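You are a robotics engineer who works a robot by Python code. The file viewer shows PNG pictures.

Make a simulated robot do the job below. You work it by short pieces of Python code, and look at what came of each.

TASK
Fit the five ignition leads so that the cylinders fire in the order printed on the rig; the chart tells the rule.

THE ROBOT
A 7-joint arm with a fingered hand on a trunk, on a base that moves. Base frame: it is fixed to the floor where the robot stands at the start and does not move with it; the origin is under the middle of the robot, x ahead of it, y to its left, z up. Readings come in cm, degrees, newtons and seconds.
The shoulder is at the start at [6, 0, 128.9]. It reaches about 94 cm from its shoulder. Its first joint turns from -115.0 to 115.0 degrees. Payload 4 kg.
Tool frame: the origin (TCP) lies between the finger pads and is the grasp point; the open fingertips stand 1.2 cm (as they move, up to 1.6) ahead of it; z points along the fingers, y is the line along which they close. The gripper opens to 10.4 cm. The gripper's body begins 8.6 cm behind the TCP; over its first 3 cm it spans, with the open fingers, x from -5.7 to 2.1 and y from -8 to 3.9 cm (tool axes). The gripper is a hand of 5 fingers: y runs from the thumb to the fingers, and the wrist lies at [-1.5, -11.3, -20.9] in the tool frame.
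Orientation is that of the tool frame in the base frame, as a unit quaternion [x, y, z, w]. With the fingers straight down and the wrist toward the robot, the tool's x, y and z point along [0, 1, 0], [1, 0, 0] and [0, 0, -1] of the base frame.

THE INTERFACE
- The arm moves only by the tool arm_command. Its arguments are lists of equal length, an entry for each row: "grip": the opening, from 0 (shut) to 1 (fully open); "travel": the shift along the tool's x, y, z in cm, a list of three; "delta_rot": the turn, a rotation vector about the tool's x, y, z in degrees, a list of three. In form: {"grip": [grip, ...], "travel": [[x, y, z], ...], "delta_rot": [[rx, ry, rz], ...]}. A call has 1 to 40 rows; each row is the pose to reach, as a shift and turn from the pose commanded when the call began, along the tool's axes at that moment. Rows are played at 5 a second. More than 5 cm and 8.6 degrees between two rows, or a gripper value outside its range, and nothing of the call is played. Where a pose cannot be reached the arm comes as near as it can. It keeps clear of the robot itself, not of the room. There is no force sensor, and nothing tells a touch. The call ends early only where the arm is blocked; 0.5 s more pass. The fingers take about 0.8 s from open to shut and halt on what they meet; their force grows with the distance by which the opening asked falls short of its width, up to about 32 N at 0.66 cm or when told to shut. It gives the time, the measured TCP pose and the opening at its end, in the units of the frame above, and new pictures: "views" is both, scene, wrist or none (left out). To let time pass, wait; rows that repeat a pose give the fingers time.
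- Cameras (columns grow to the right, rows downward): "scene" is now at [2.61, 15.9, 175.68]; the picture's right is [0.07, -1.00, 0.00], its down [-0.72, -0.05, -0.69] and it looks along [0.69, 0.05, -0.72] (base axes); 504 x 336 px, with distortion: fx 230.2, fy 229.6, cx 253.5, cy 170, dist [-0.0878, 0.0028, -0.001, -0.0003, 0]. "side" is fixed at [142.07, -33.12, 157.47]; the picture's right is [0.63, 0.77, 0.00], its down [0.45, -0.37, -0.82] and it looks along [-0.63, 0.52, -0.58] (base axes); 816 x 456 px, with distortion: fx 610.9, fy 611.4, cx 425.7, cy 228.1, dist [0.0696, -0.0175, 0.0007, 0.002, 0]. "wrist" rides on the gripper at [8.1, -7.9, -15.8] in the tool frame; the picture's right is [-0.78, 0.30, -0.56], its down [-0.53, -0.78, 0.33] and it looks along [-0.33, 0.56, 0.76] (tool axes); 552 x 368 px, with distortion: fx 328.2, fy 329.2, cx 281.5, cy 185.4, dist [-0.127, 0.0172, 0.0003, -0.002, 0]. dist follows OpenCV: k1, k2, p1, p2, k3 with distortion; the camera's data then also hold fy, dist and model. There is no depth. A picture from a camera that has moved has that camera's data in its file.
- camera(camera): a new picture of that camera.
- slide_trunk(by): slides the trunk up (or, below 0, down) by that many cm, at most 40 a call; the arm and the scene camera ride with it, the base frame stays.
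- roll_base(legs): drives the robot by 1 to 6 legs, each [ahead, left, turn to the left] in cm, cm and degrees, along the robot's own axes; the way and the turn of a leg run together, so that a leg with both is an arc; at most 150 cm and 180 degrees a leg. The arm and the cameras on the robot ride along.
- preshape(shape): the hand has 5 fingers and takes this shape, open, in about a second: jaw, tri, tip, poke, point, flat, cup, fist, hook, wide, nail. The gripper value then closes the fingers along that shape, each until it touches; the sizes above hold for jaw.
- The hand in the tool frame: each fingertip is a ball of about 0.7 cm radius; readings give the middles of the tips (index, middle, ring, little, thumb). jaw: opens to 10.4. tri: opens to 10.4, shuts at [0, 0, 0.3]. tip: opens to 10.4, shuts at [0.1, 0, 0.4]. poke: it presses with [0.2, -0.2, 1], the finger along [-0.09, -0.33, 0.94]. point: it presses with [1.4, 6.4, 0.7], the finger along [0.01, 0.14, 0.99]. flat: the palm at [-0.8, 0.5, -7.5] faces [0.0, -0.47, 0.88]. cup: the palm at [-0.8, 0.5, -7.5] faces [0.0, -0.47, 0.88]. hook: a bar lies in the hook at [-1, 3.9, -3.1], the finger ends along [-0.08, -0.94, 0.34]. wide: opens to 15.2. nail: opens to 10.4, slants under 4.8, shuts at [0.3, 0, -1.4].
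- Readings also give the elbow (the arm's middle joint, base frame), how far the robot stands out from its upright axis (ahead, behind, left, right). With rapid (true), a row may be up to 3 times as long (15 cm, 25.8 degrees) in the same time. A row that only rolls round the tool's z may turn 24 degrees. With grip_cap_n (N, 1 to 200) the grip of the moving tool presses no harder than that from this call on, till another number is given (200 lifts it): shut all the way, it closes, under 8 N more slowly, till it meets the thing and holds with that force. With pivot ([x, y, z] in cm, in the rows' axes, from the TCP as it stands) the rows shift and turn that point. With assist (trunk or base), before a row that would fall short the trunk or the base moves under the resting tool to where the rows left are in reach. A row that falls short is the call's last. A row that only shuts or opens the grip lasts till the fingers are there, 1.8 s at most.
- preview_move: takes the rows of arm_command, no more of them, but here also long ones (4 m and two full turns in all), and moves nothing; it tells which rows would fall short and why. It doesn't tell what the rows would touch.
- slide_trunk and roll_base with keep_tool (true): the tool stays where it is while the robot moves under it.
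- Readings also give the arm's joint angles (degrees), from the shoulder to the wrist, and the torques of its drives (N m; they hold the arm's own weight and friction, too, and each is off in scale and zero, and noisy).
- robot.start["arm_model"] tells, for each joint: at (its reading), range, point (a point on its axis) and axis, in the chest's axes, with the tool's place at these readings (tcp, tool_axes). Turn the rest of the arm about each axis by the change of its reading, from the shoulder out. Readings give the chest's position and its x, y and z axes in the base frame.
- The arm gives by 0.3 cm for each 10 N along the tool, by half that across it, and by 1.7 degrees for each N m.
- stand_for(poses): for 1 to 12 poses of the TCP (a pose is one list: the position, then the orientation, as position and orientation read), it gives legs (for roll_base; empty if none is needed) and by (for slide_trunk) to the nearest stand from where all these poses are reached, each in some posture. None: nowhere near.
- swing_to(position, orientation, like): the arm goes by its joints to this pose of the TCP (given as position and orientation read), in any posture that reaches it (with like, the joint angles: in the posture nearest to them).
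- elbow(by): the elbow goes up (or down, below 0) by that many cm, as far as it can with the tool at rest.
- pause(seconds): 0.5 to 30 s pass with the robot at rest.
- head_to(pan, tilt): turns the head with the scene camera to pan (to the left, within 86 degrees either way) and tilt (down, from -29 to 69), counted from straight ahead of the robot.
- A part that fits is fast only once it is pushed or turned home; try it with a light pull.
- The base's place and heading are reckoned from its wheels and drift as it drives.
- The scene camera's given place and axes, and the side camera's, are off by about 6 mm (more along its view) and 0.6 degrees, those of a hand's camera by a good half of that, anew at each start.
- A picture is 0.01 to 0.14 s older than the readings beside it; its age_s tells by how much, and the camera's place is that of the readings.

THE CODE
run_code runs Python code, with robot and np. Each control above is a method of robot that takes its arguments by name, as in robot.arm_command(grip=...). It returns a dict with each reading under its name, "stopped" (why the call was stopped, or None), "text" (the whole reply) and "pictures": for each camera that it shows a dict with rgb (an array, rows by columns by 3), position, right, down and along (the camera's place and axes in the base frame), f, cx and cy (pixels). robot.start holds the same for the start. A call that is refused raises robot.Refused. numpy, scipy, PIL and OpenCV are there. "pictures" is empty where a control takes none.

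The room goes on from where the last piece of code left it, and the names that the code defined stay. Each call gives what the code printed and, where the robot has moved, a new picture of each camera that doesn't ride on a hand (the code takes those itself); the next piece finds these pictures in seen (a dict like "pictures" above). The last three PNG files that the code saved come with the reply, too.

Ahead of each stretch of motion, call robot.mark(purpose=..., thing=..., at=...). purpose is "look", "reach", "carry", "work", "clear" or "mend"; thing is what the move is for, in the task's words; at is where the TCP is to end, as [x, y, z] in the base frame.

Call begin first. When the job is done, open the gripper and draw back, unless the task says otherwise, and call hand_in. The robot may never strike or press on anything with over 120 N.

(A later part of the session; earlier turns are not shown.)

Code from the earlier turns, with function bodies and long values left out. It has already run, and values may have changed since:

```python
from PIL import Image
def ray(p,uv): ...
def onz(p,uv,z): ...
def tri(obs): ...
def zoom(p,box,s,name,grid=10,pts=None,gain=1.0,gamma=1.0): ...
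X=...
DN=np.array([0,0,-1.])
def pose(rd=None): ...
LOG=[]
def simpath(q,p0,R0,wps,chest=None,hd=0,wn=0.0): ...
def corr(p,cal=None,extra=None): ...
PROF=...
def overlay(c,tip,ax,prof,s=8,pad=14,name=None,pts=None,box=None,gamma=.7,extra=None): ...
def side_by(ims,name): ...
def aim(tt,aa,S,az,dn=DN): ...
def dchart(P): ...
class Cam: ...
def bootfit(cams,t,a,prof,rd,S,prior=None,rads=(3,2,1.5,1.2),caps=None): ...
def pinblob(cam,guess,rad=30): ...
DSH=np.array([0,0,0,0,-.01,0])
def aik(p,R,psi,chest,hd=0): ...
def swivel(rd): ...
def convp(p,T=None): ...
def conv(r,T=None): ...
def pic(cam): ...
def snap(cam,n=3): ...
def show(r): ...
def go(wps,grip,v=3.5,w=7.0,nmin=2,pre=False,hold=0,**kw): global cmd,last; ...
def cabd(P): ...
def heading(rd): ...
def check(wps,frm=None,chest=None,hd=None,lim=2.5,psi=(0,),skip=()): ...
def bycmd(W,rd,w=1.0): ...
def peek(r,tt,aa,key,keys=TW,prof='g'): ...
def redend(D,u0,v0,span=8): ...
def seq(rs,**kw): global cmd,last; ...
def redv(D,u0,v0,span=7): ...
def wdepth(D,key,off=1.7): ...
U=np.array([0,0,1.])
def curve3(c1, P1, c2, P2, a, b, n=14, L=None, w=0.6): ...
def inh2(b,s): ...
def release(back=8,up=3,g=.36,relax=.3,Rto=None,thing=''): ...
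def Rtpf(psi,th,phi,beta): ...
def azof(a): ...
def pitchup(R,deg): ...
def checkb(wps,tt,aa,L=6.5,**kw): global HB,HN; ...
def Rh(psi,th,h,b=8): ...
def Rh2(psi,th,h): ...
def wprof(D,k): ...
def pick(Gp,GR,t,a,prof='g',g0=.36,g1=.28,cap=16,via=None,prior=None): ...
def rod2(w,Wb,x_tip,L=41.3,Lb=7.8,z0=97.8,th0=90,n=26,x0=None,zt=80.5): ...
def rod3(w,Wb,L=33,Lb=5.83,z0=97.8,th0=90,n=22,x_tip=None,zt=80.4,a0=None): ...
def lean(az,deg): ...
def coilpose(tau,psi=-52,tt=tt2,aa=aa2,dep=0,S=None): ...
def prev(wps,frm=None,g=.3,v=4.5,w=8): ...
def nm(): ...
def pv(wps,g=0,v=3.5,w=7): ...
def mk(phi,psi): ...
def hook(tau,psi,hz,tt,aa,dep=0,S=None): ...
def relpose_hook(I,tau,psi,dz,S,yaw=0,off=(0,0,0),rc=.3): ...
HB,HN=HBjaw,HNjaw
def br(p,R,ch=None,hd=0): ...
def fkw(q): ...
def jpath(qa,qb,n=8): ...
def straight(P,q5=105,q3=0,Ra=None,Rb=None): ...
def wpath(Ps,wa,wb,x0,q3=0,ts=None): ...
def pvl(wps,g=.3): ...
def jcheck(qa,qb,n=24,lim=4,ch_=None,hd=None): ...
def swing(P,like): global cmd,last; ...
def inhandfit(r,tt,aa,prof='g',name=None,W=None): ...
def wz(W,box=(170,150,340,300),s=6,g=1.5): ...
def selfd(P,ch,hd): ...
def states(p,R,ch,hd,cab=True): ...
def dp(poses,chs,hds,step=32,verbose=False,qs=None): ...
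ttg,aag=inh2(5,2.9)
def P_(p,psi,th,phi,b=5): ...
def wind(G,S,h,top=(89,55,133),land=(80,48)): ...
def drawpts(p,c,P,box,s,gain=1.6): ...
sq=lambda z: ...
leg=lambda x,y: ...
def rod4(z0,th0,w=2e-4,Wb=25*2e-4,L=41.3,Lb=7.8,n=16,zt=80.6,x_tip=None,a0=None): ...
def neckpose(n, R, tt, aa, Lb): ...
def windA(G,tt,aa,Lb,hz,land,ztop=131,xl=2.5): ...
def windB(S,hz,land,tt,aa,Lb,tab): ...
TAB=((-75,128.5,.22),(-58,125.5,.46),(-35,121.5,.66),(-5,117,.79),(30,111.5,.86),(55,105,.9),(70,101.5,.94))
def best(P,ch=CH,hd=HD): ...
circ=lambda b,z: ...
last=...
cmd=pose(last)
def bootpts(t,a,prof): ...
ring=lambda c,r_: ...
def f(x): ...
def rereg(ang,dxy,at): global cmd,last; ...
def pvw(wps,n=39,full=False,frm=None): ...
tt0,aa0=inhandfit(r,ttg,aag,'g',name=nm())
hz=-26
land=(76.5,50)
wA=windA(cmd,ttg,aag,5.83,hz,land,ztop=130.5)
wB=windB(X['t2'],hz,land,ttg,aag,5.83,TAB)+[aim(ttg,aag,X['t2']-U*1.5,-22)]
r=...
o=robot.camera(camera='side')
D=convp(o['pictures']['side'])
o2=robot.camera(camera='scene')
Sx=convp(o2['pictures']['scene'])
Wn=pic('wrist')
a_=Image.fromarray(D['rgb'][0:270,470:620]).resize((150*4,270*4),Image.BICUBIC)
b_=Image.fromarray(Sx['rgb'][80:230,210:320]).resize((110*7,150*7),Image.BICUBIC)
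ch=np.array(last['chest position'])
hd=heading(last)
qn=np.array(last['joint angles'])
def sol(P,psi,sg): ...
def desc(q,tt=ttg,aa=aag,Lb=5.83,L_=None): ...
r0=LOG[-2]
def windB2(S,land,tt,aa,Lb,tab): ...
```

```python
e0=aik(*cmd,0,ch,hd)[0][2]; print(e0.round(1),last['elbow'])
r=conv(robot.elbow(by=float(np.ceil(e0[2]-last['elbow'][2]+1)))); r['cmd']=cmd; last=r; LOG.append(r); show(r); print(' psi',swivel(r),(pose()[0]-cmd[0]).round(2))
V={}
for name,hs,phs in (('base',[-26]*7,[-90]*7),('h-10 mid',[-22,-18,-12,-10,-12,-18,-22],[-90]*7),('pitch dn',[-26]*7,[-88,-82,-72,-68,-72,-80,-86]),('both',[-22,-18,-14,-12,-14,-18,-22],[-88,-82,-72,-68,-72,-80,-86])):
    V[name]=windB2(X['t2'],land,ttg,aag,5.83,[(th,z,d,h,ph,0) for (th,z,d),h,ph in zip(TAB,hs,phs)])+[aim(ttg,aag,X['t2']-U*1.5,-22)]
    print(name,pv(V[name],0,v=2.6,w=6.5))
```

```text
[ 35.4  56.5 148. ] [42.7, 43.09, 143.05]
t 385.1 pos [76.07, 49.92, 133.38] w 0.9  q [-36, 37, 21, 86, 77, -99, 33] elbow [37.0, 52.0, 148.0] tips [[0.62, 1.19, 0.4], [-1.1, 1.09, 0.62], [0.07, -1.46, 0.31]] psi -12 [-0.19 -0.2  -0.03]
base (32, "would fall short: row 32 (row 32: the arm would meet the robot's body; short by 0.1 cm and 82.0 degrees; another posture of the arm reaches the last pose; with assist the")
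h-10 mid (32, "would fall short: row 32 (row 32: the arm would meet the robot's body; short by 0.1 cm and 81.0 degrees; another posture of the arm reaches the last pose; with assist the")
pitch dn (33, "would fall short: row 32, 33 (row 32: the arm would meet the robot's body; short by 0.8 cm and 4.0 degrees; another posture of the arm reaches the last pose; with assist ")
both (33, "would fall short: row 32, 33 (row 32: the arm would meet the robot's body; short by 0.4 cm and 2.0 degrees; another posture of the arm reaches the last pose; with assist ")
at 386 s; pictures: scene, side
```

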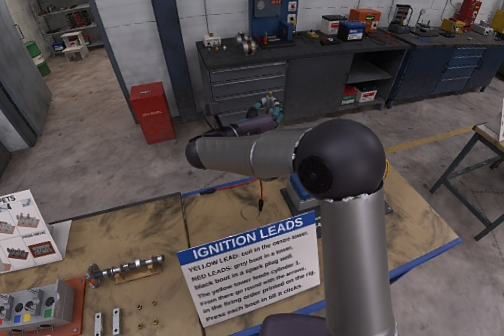

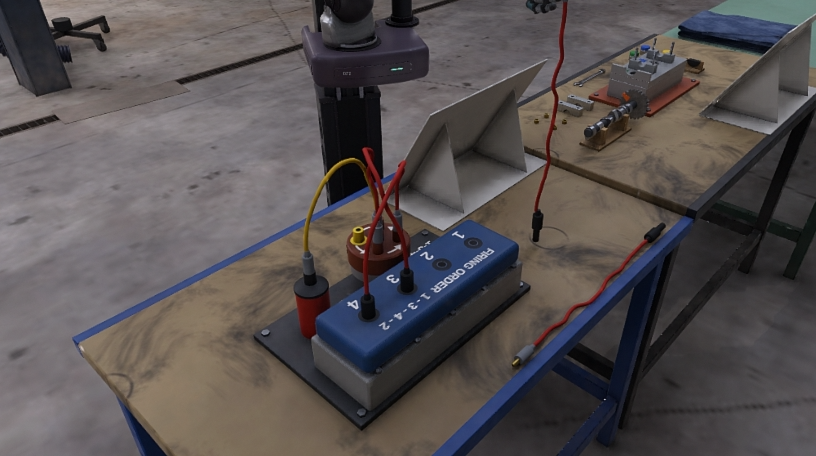

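```python
w_=[neckpose(np.r_[np.array(land)+[-.6,-1.4],129.0],Rtpf(hz-90,-84,-90,5),ttg,aag,5.83)]+wB[:2]
r=go(w_,0,v=2.2,w=5,views='wrist'); print('psi',swivel(r))
Wn=r['pictures']['wrist']; wz(Wn,(220,180,340,290),7,1.1).save(nm())
```

```text
t 391.9 pos [69.57, 35.02, 128.04] w 0.86  q [-15, 21, 23, 108, 85, -72, 64] elbow [29.0, 46.0, 152.0] tips [[0.62, 1.19, 0.4], [-1.1, 1.09, 0.62], [0.09, -1.46, 0.33]] err [-0.07 -0.13  0.08] [ 0.1 -0.   0.2]
psi -9
at 392 s; pictures: scene, side, p55.png
```

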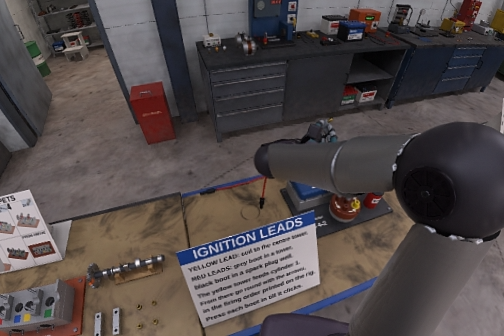

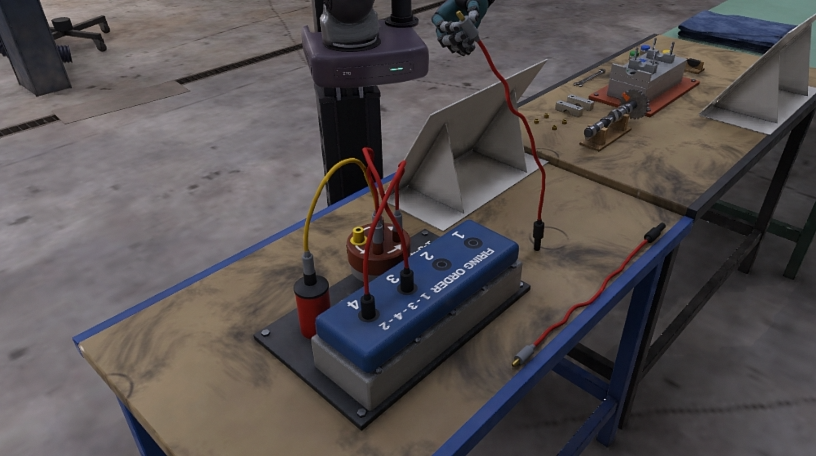

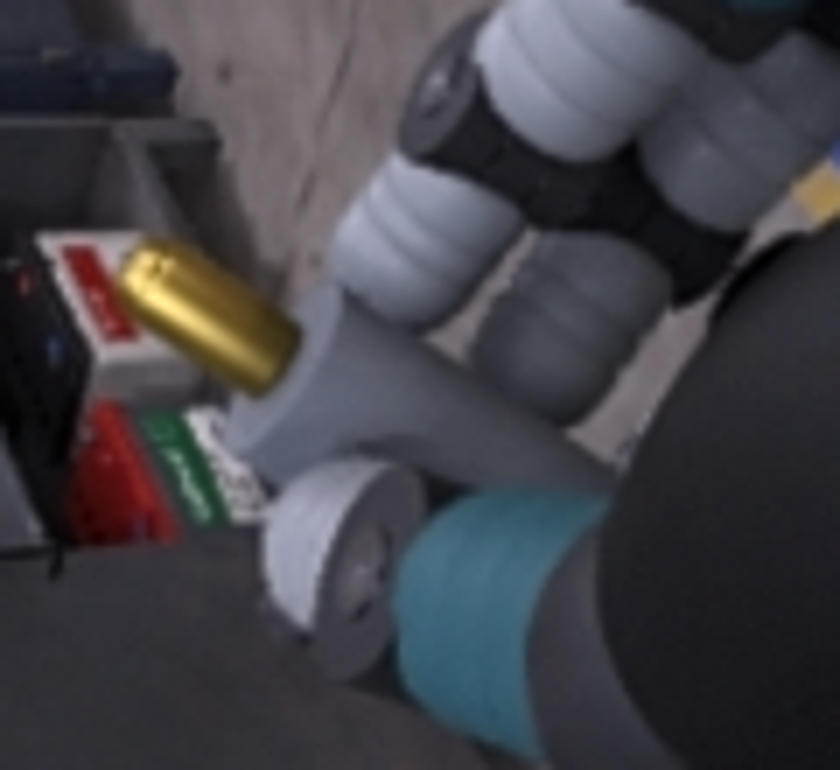

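```python
Wn=pic('wrist'); D=pic('side'); Sx=pic('scene'); p,R=pose(r); f_=np.array(r['fingertips']); m_=(f_[0]+f_[1])/4+f_[4]/2; print(r['fingertips'])
res=[]
for pit in (-20,-10,0):
    aa_=np.array([np.cos(np.radians(pit)),0,np.sin(np.radians(pit))]); tt_=np.array([0,-.15,.45])+2.9*aa_; c=Cam(corr(Wn))
    b=pinblob(c,c.pr(p+R@(tt_-.75*aa_)),40); t_=p+R@tt_; a_=R@aa_; d=ray(c.c,b); t_=c.p+d*((t_-.75*a_-c.p)@d)+.75*a_
    def prior(t,a):
        t_=R.T@(t-p);a_=R.T@a; off=t_-((t_-m_)@a_)*a_-m_; return np.r_[off[1]/.1,(a_[1]-.03)/.1]
    t,a,q=bootfit([c],t_,a_,'g',r,{},prior,rads=(3,2,1.5,1.2,1.2)); t_=R.T@(t-p); a_=R.T@a; s=t_[0]/a_[0]
    print(t_.round(2),'pitch',np.degrees(np.arctan2(a_[2],a_[0])).round(1),'yaw',np.degrees(np.arcsin(a_[1])).round(1),'at0',(t_-s*a_).round(2),q); res.append((q[0][0]*q[0][1],t,a,c))
_,t,a,c=max(res,key=lambda o:o[0]); cD=corr(D,None,DSH)
side_by([overlay(c.out(),t,a,PROF['g'],s=6,pad=35,pts=c.pts),overlay(cD,t,a,PROF['g'],s=14,pad=16)],nm())
tb,e=tri([(cD,np.array([537,250.5])),(corr(Sx),np.array([260,209.]))]); print(tb.round(1),e,onz(cD,(537,250),80.5).round(1))
side_by([Image.fromarray(D['rgb'][0:270,420:580]).resize((160*4,270*4),Image.BICUBIC),Image.fromarray(Sx['rgb'][100:230,220:350]).resize((130*7,130*7),Image.BICUBIC)],nm())
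```

```text
[[0.62, 1.19, 0.4], [-1.1, 1.09, 0.62], [-2.66, 0.59, 0.05], [-4.21, 0.81, -1.27], [0.09, -1.46, 0.33]]
[ 2.63 -0.14  0.31] pitch -12.7 yaw 0.9 at0 [ 0.   -0.18  0.9 ] [(44, 0.75)]
[2.5  0.12 0.86] pitch 4.7 yaw 5.5 at0 [ 0.   -0.11  0.65] [(56, 0.98)]
[2.5  0.11 0.83] pitch 4.2 yaw 5.2 at0 [ 0.   -0.12  0.64] [(57, 0.98)]
[77.6 51.1 79.3] [array([-0.,  0.]), array([-0., -0.])] [78.5 50.  80.5]
at 392 s; pictures: p56.png, p57.png
```

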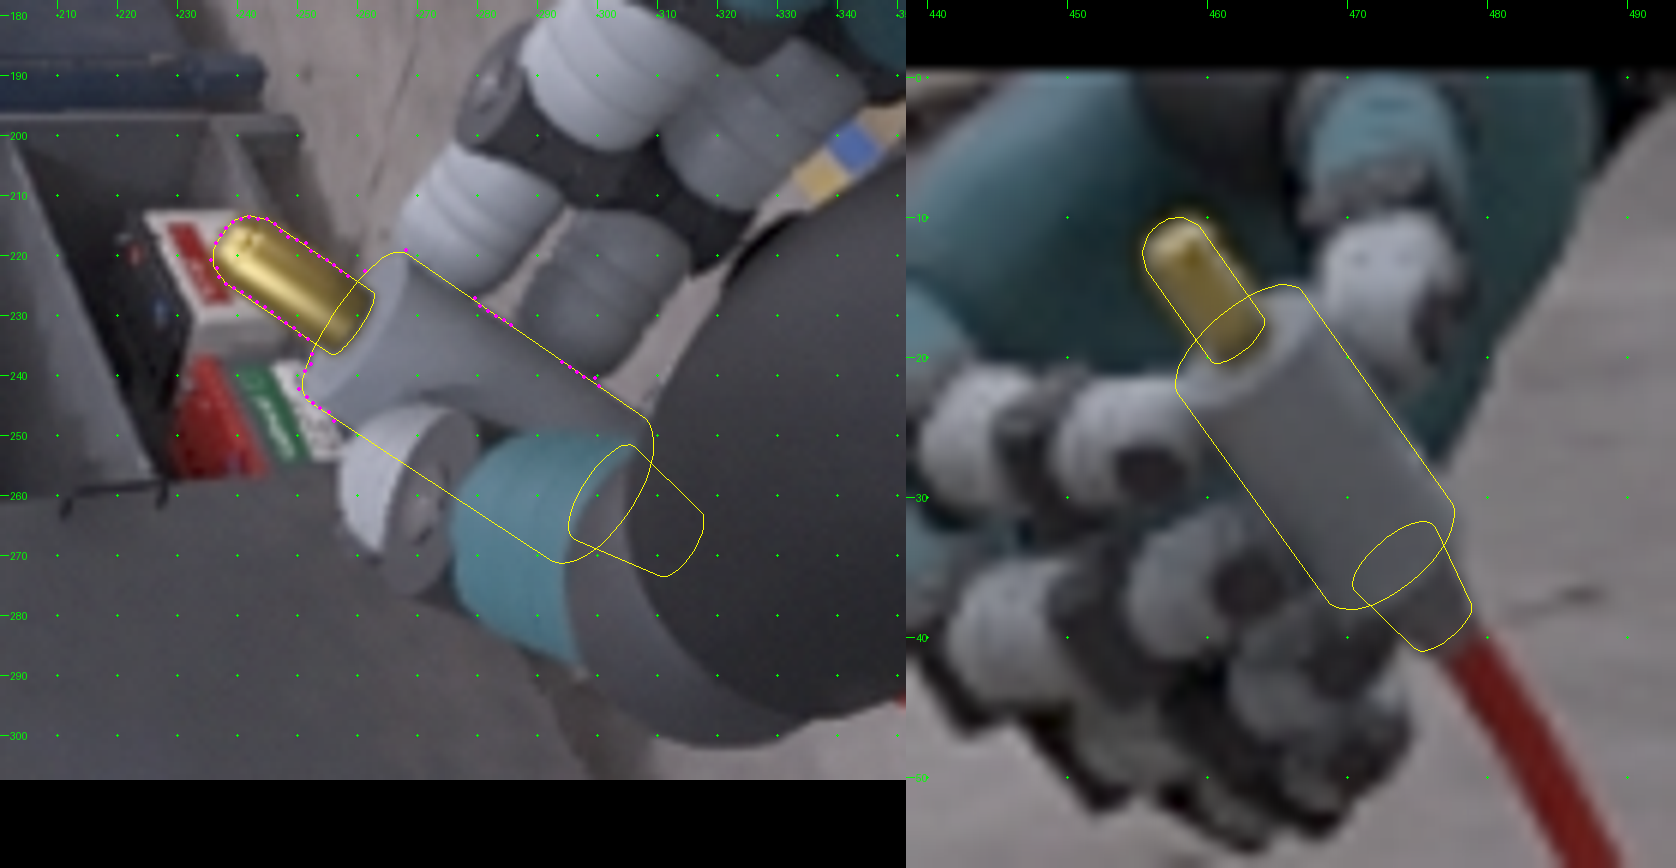

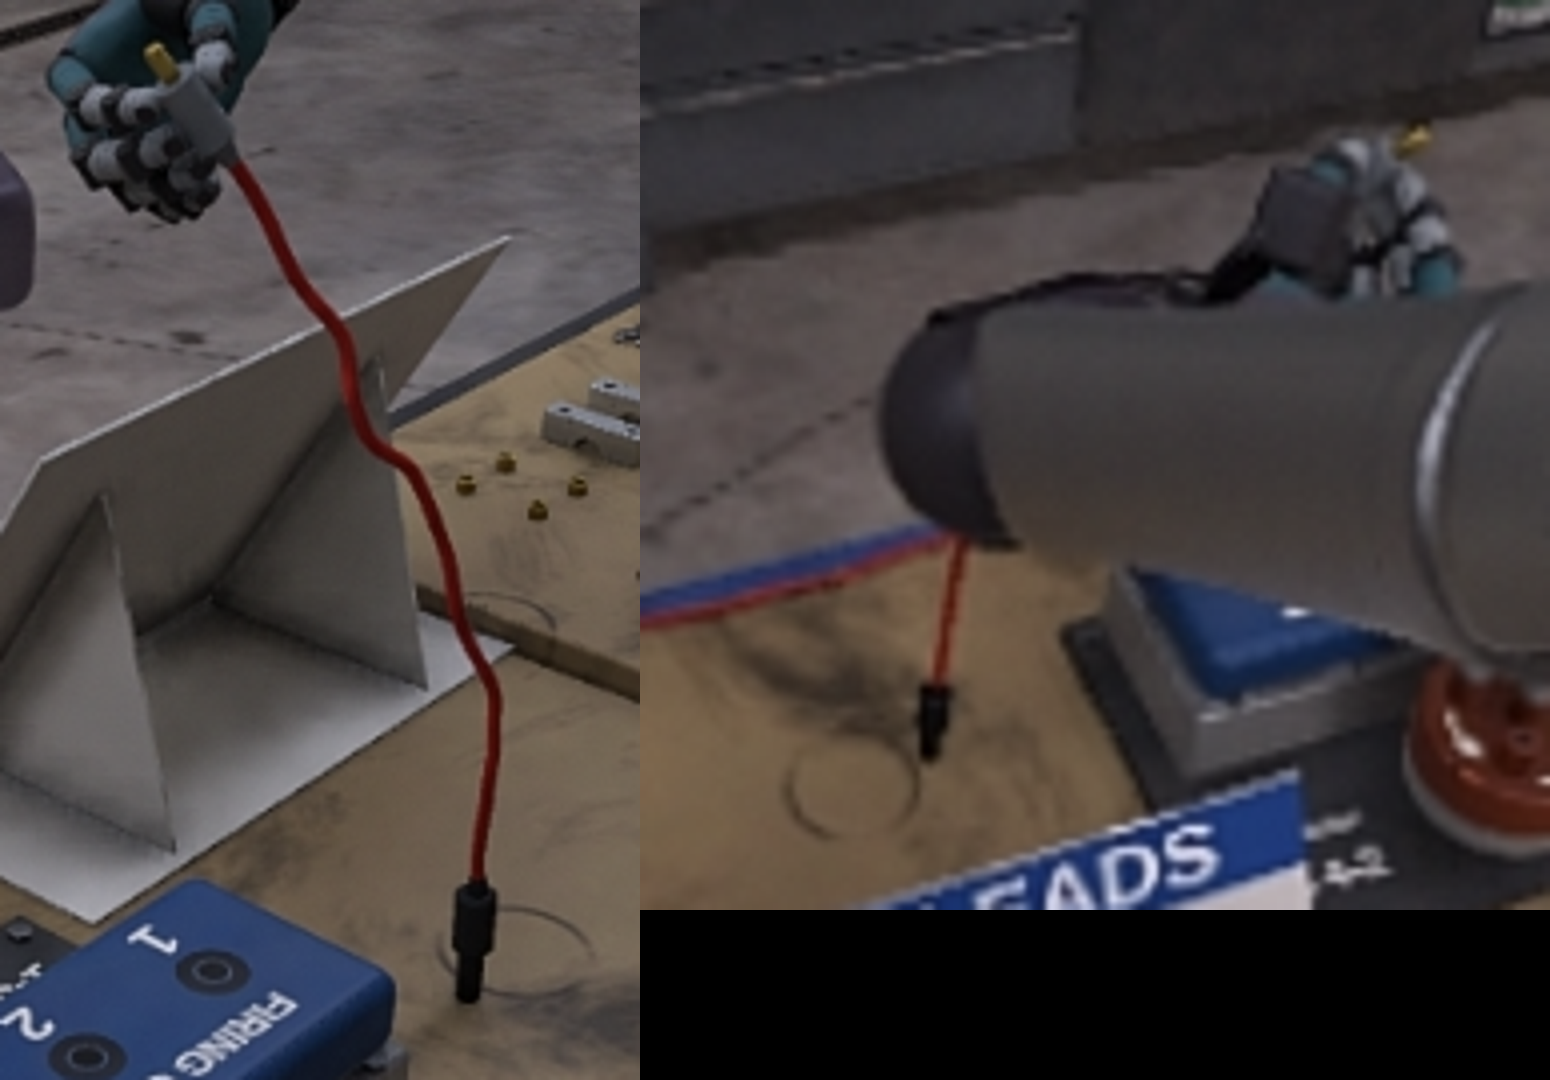

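```python
tt1=R.T@(t-p); aa1=R.T@a; land=(78.5,50.0); qn=np.array(last['joint angles']); ch=np.array(last['chest position']); hd=heading(last)
def tgt(th,z,d,h,o=0): return windB2(X['t2'],land,tt1,aa1,5.83,[(th,z,d,h,-90,o)])[0]
for th,z,d,h,ps in ((-5,118,.79,-38,20),(10,116,.82,-38,20),(30,113,.86,-38,20),(30,113,.86,-38,5),(55,108,.9,-36,15),(75,104,.95,-34,15)):
    P=tgt(th,z,d,h); c=[s for s in aik(*P,ps,ch,hd) if s[1][1]>0 and s[1][4]>0]; qb=c[0][1]; print('to',th,ps,qb.round(),round(c[0][0])); jcheck(qn,qb,lim=5)
    print('    '+'\n    '.join(desc(qn+(qb-qn)*t,tt1,aa1) for t in np.linspace(0,1,6)[1:]))
```

```text
to -5 20 [-59.  24. -54. 119.  96. -10. 111.] 33
ends [ 69.  35. 128.] [ 64.  25. 118.] sink 0.2 dev 3.1 {}
    n[71, 35, 122] d17 D45 th-44 az-116 droop0
    n[71, 33, 119] d19 D43 th-34 az-118 droop1
    n[70, 30, 117] d22 D43 th-24 az-121 droop1
    n[68, 28, 117] d24 D44 th-12 az-125 droop2
    n[67, 27, 118] d26 D46 th0 az-129 droop3
to 10 20 [-52.  25. -52. 122. 168.   9.  48.] -4
ends [ 69.  35. 128.] [ 64.  24. 115.] sink 6.3 dev 9.3 {'chart': (1.1, 'lmcp', 15)}
    n[68, 35, 116] d18 D40 th-41 az-105 droop-24
    n[66, 34, 110] d20 D36 th-26 az-107 droop-31
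    n[65, 33, 108] d21 D35 th-11 az-114 droop-27
    n[66, 31, 110] d23 D37 th3 az-122 droop-14
    n[66, 26, 116] d27 D45 th15 az-129 droop3
to 30 20 [-37.  29. -44. 126. 146.  31.  80.] 18
ends [ 69.  35. 128.] [ 64.  23. 111.] sink 5.2 dev 8.2 {'chart': (0.6, 'lmcp', 13)}
    n[69, 35, 115] d18 D39 th-37 az-107 droop-18
    n[67, 33, 109] d20 D35 th-18 az-110 droop-23
    n[66, 32, 106] d22 D34 th0 az-118 droop-20
    n[66, 29, 108] d24 D36 th18 az-126 droop-11
    n[66, 25, 113] d28 D43 th35 az-129 droop7
to 30 5 [-10.  23. -13. 126. 162.  25.  54.] 2
ends [ 69.  35. 128.] [ 64.  23. 111.] sink 4.2 dev 9.6 {'chart': (0.9, 'mmcp', 15)}
    n[69, 35, 116] d18 D39 th-36 az-105 droop-23
    n[67, 35, 109] d19 D35 th-16 az-106 droop-29
    n[66, 35, 107] d20 D33 th3 az-113 droop-25
    n[67, 31, 109] d22 D36 th21 az-122 droop-14
    n[66, 25, 113] d28 D43 th35 az-129 droop7
to 55 15 [ -9.  40. -24. 125. 143.  59.  88.] 21
ends [ 69.  35. 128.] [ 64.  23. 105.] sink 4.9 dev 10.2 {'chart': (-1.1, 'palm', 13), 't4': (3.4, 'itip', 23), 'tC': (4.0, 'itip', 24), 'cabA': (4.3, 'itip', 24), 'cabY': (4.9, 'ttip', 24)}
    n[70, 35, 113] d17 D37 th-31 az-104 droop-20
    n[68, 35, 105] d18 D30 th-6 az-108 droop-25
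    n[68, 34, 102] d19 D29 th18 az-118 droop-23
    n[67, 30, 103] d23 D32 th41 az-128 droop-12
    n[65, 23, 108] d30 D41 th60 az-128 droop8
to 75 15 [  3.  53. -18. 120. 138.  80.  97.] 26
ends [ 69.  35. 128.] [ 63.  22. 101.] sink 4.6 dev 11.8 {'block': (4.9, 'mtip', 16), 'chart': (-0.7, 'heel', 13), 't4': (2.6, 'mtip', 24), 'tC': (2.4, 'ttip', 24), 'cabA': (3.5, 'itip', 24), 'cabY': (3.3, 'ttip', 24)}
    n[71, 35, 111] d17 D34 th-27 az-103 droop-20
    n[70, 36, 101] d17 D27 th3 az-108 droop-26
    n[69, 35, 98] d18 D25 th32 az-120 droop-25
    n[68, 30, 100] d23 D30 th57 az-134 droop-10
    n[64, 22, 104] d31 D39 th80 az-128 droop7
at 392 s; pictures: none, as the robot has not moved
```

```python
def dinfo(q,tt,aa,Lb=5.83):
    p,R=fkw(q); a=R@aa; n=p+R@(tt-aa*Lb); e=n[:2]-np.array(land); d=np.linalg.norm(e); v=np.r_[-e,80.5-n[2]]; th=np.degrees(np.arcsin(-a[2]))
    c=np.r_[-e,0]/d*np.sin(np.radians(max(th,-20)+25).clip(0,np.pi/2))+DN*np.cos(np.radians(max(th,-20)+25).clip(0,np.pi/2)); c=R.T@(c-(c@a)*a); Pp=p+HB[:,:3]@R.T
    return np.degrees(np.arctan2(-c[2],c[1])),(dchart(Pp)-HB[:,3]).min(),n,th
out=[]
for th,z,d in ((5,117,.81),(15,115.5,.83),(25,114,.85),(35,112,.87)):
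  for h in (-40,-33):
    for ps in (25,32,40,50):
        P=tgt(th,z,d,h); c=[s for s in aik(*P,ps,ch,hd) if s[1][1]>0 and s[1][4]>0 and s[1][5]>0]
        if not c: continue
        qb=c[0][1]; I_=[dinfo(qn+(qb-qn)*t,tt1,aa1) for t in np.linspace(0,1,9)[1:]]
        out.append((th,h,ps,qb.round().astype(int).tolist(),round(min(i[0] for i in I_)),round(max(i[0] for i in I_)),round(min(i[1] for i in I_),1),round(min(i[2][2] for i in I_))))
for o in out: print(o)
```

```text
(5, -40, 25, [-61, 28, -61, 121, 180, 4, 38], -31, 9, np.float64(0.5), 107)
(5, -40, 32, [-66, 34, -69, 121, 123, 7, 98], -12, 9, np.float64(4.0), 111)
(5, -40, 40, [-70, 40, -75, 121, 109, 13, 116], -9, 9, np.float64(3.8), 110)
(5, -40, 50, [-72, 49, -82, 121, 106, 22, 125], -10, 9, np.float64(3.1), 107)
(5, -33, 25, [-59, 28, -63, 122, 135, 11, 75], -18, 5, np.float64(3.5), 110)
(5, -33, 32, [-64, 33, -70, 122, 123, 16, 91], -15, 5, np.float64(3.8), 110)
(5, -33, 40, [-67, 40, -77, 122, 117, 22, 102], -14, 5, np.float64(3.6), 108)
(5, -33, 50, [-69, 48, -83, 122, 114, 30, 110], -16, 5, np.float64(2.7), 106)
(15, -40, 25, [-55, 29, -58, 123, 148, 14, 75], -20, 11, np.float64(1.4), 108)
(15, -40, 32, [-61, 35, -66, 123, 135, 18, 93], -17, 11, np.float64(2.0), 108)
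(15, -40, 40, [-65, 41, -73, 123, 126, 23, 106], -15, 11, np.float64(2.3), 106)
(15, -40, 50, [-68, 50, -80, 123, 121, 31, 116], -16, 11, np.float64(1.3), 104)
(15, -33, 25, [-52, 29, -59, 124, 134, 22, 82], -18, 6, np.float64(2.7), 109)
(15, -33, 32, [-57, 34, -67, 124, 128, 27, 92], -17, 6, np.float64(2.6), 107)
(15, -33, 40, [-61, 41, -74, 124, 125, 33, 100], -17, 6, np.float64(2.5), 106)
(15, -33, 50, [-64, 50, -80, 124, 123, 40, 108], -19, 6, np.float64(1.6), 103)
(25, -40, 25, [-48, 31, -54, 125, 146, 26, 83], -21, 13, np.float64(0.8), 106)
(25, -40, 32, [-54, 36, -63, 125, 139, 29, 94], -19, 13, np.float64(1.1), 105)
(25, -40, 40, [-59, 43, -70, 125, 135, 34, 104], -19, 13, np.float64(0.6), 104)
(25, -40, 50, [-62, 51, -77, 125, 131, 41, 114], -19, 13, np.float64(0.2), 102)
(25, -33, 25, [-43, 31, -54, 125, 134, 33, 87], -20, 6, np.float64(1.9), 107)
(25, -33, 32, [-49, 36, -63, 125, 131, 38, 94], -20, 6, np.float64(2.0), 105)
(25, -33, 40, [-54, 43, -70, 125, 130, 43, 101], -20, 6, np.float64(1.3), 104)
(25, -33, 50, [-57, 51, -77, 125, 129, 50, 109], -21, 6, np.float64(1.0), 101)
(35, -40, 25, [-40, 34, -49, 126, 147, 38, 88], -24, 14, np.float64(0.0), 104)
(35, -40, 32, [-46, 39, -57, 126, 144, 41, 96], -23, 14, np.float64(-0.4), 103)
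(35, -40, 40, [-51, 45, -64, 126, 142, 46, 104], -23, 14, np.float64(-0.9), 101)
(35, -40, 50, [-55, 54, -72, 126, 140, 51, 113], -23, 14, np.float64(-0.8), 99)
(35, -33, 25, [-34, 35, -48, 125, 136, 45, 89], -23, 7, np.float64(1.4), 104)
(35, -33, 32, [-40, 40, -56, 125, 135, 49, 96], -23, 7, np.float64(0.7), 103)
(35, -33, 40, [-46, 46, -64, 125, 135, 54, 102], -23, 7, np.float64(0.2), 101)
(35, -33, 50, [-50, 54, -71, 125, 135, 60, 109], -24, 7, np.float64(-0.2), 99)
at 392 s; pictures: none, as the robot has not moved
```

```python
best_=None
for ps in (18,22,26):
  for ph in (-90,-95):
    for th in (-10,-6):
        P=windB2(X['t2'],land,tt1,aa1,5.83,[(th,118.5,.78,-38,ph,0)])[0]; c=[s for s in aik(*P,ps,ch,hd) if s[1][1]>0 and s[1][4]>0]; qb=c[0][1]
        I_=[dinfo(qn+(qb-qn)*t,tt1,aa1) for t in np.linspace(0,1,9)[1:]]
        print(ps,ph,th,qb.round().astype(int).tolist(),round(min(i[0] for i in I_)),round(max(i[0] for i in I_)),round(min(i[1] for i in I_),1),round(min(i[2][2] for i in I_)))
```

```text
18 -90 -10 [-58, 23, -50, 118, 102, -16, 101] -2 5 5.8 117
18 -90 -6 [-58, 22, -52, 118, 100, -13, 106] -1 6 5.8 118
18 -95 -10 [-57, 24, -48, 120, 76, -19, 128] 5 10 5.7 118
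18 -95 -6 [-56, 23, -49, 121, 70, -17, 137] 6 11 5.7 118
22 -90 -10 [-63, 25, -57, 118, 107, -13, 98] -4 5 5.4 116
22 -90 -6 [-63, 25, -58, 118, 106, -10, 102] -4 6 5.6 116
22 -95 -10 [-62, 27, -55, 120, 75, -16, 131] 4 10 5.4 118
22 -95 -6 [-62, 26, -56, 121, 67, -13, 142] 6 11 5.4 119
26 -90 -10 [-67, 28, -63, 118, 116, -10, 91] -8 5 5.0 115
26 -90 -6 [-67, 28, -64, 118, 116, -6, 93] -8 6 5.1 114
26 -95 -10 [-66, 29, -60, 120, 73, -12, 135] 4 10 5.0 118
26 -95 -6 [-65, 29, -61, 121, 61, -10, 150] 7 11 5.1 118
at 392 s; pictures: none, as the robot has not moved
```

```python
P=windB2(X['t2'],land,tt1,aa1,5.83,[(-6,118.5,.78,-38,-90.5,0)])[0]; qb=[s for s in aik(*P,24,ch,hd) if s[1][1]>0 and s[1][4]>0][0][1]; print(qb.round())
r=swing(P,qb); print('psi',swivel(r))
w2_=windB2(X['t2'],land,tt1,aa1,5.83,[(25,113.5,.86,-38,-92,0),(52,107,.92,-38,-92,0),(74,102.5,.96,-36,-90,0)])+[aim(tt1,aa1,X['t2']+[0,0,1.2],-33)]
print(pv(w2_,0,v=2.2,w=6.5)); print(pv(w2_+[aim(*inh2(10,4.2),X['t2']-U*3,-25)],0,v=2.2,w=6.5))
Wn=pic('wrist'); wz(Wn,(220,180,340,290),7,1.1).save(nm())
```

```text
[-65.  27. -61. 119. 104.  -8. 105.]
t 395.0 pos [64.28, 24.75, 118.49] w 0.0  q [-63, 25, -59, 119, 102, -10, 105] elbow [29.0, 57.0, 151.0] tips [[0.53, 0.65, 0.41], [-1.02, 0.18, 0.32], [0.01, -0.1, 0.15]] err [-0.03 -0.06  0.08] [ 0.   0.1 -0. ] None
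psi 21
(17, 'every row is in reach')
(18, 'every row is in reach')
at 395 s; pictures: scene, side, p58.png
```

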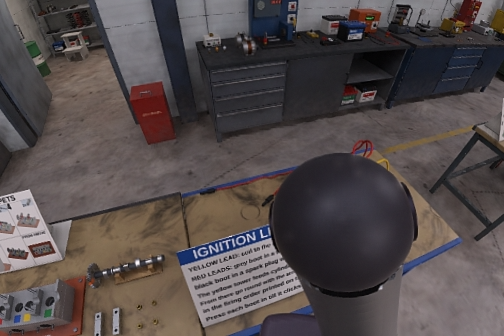

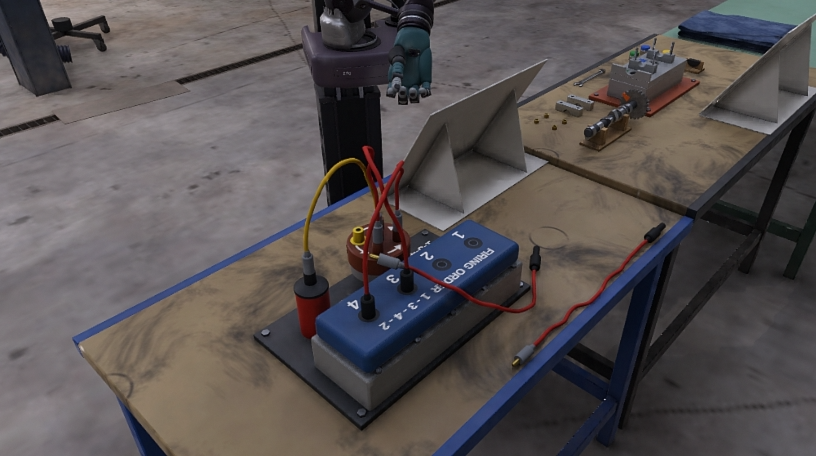

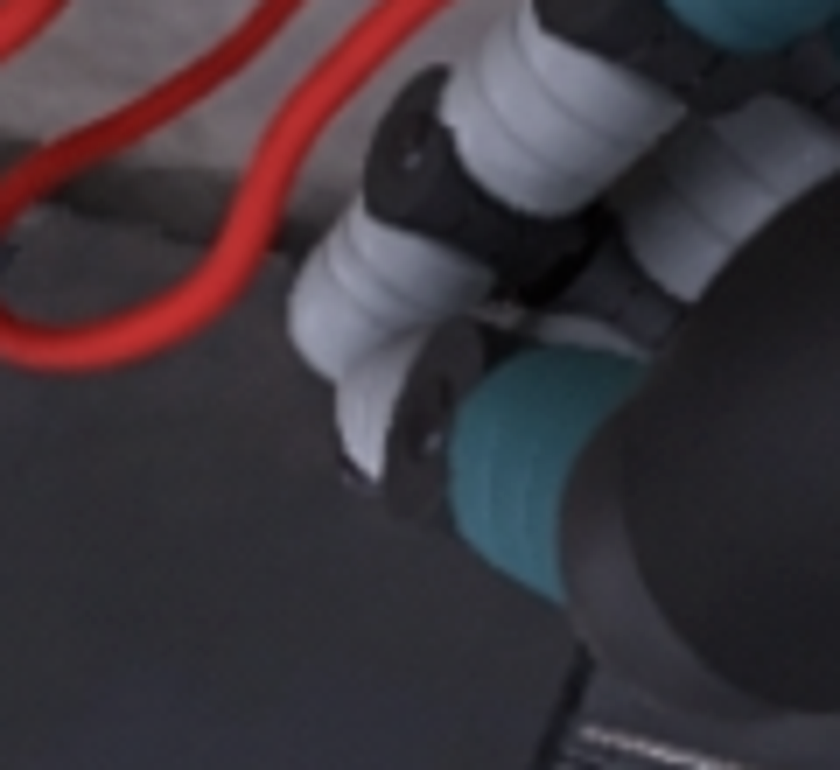

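```python
import time as _t
_t.sleep(2.5)
D=snap('side',4); Sx=snap('scene',2); Wn=snap('wrist',2)
zoom(D,(290,130,690,400),4,nm(),grid=20,gain=1.3); Image.fromarray(Wn['rgb']).resize((1104,736),Image.LANCZOS).save(nm())
```

```text
at 395 s; pictures: p59.png, p60.png
```

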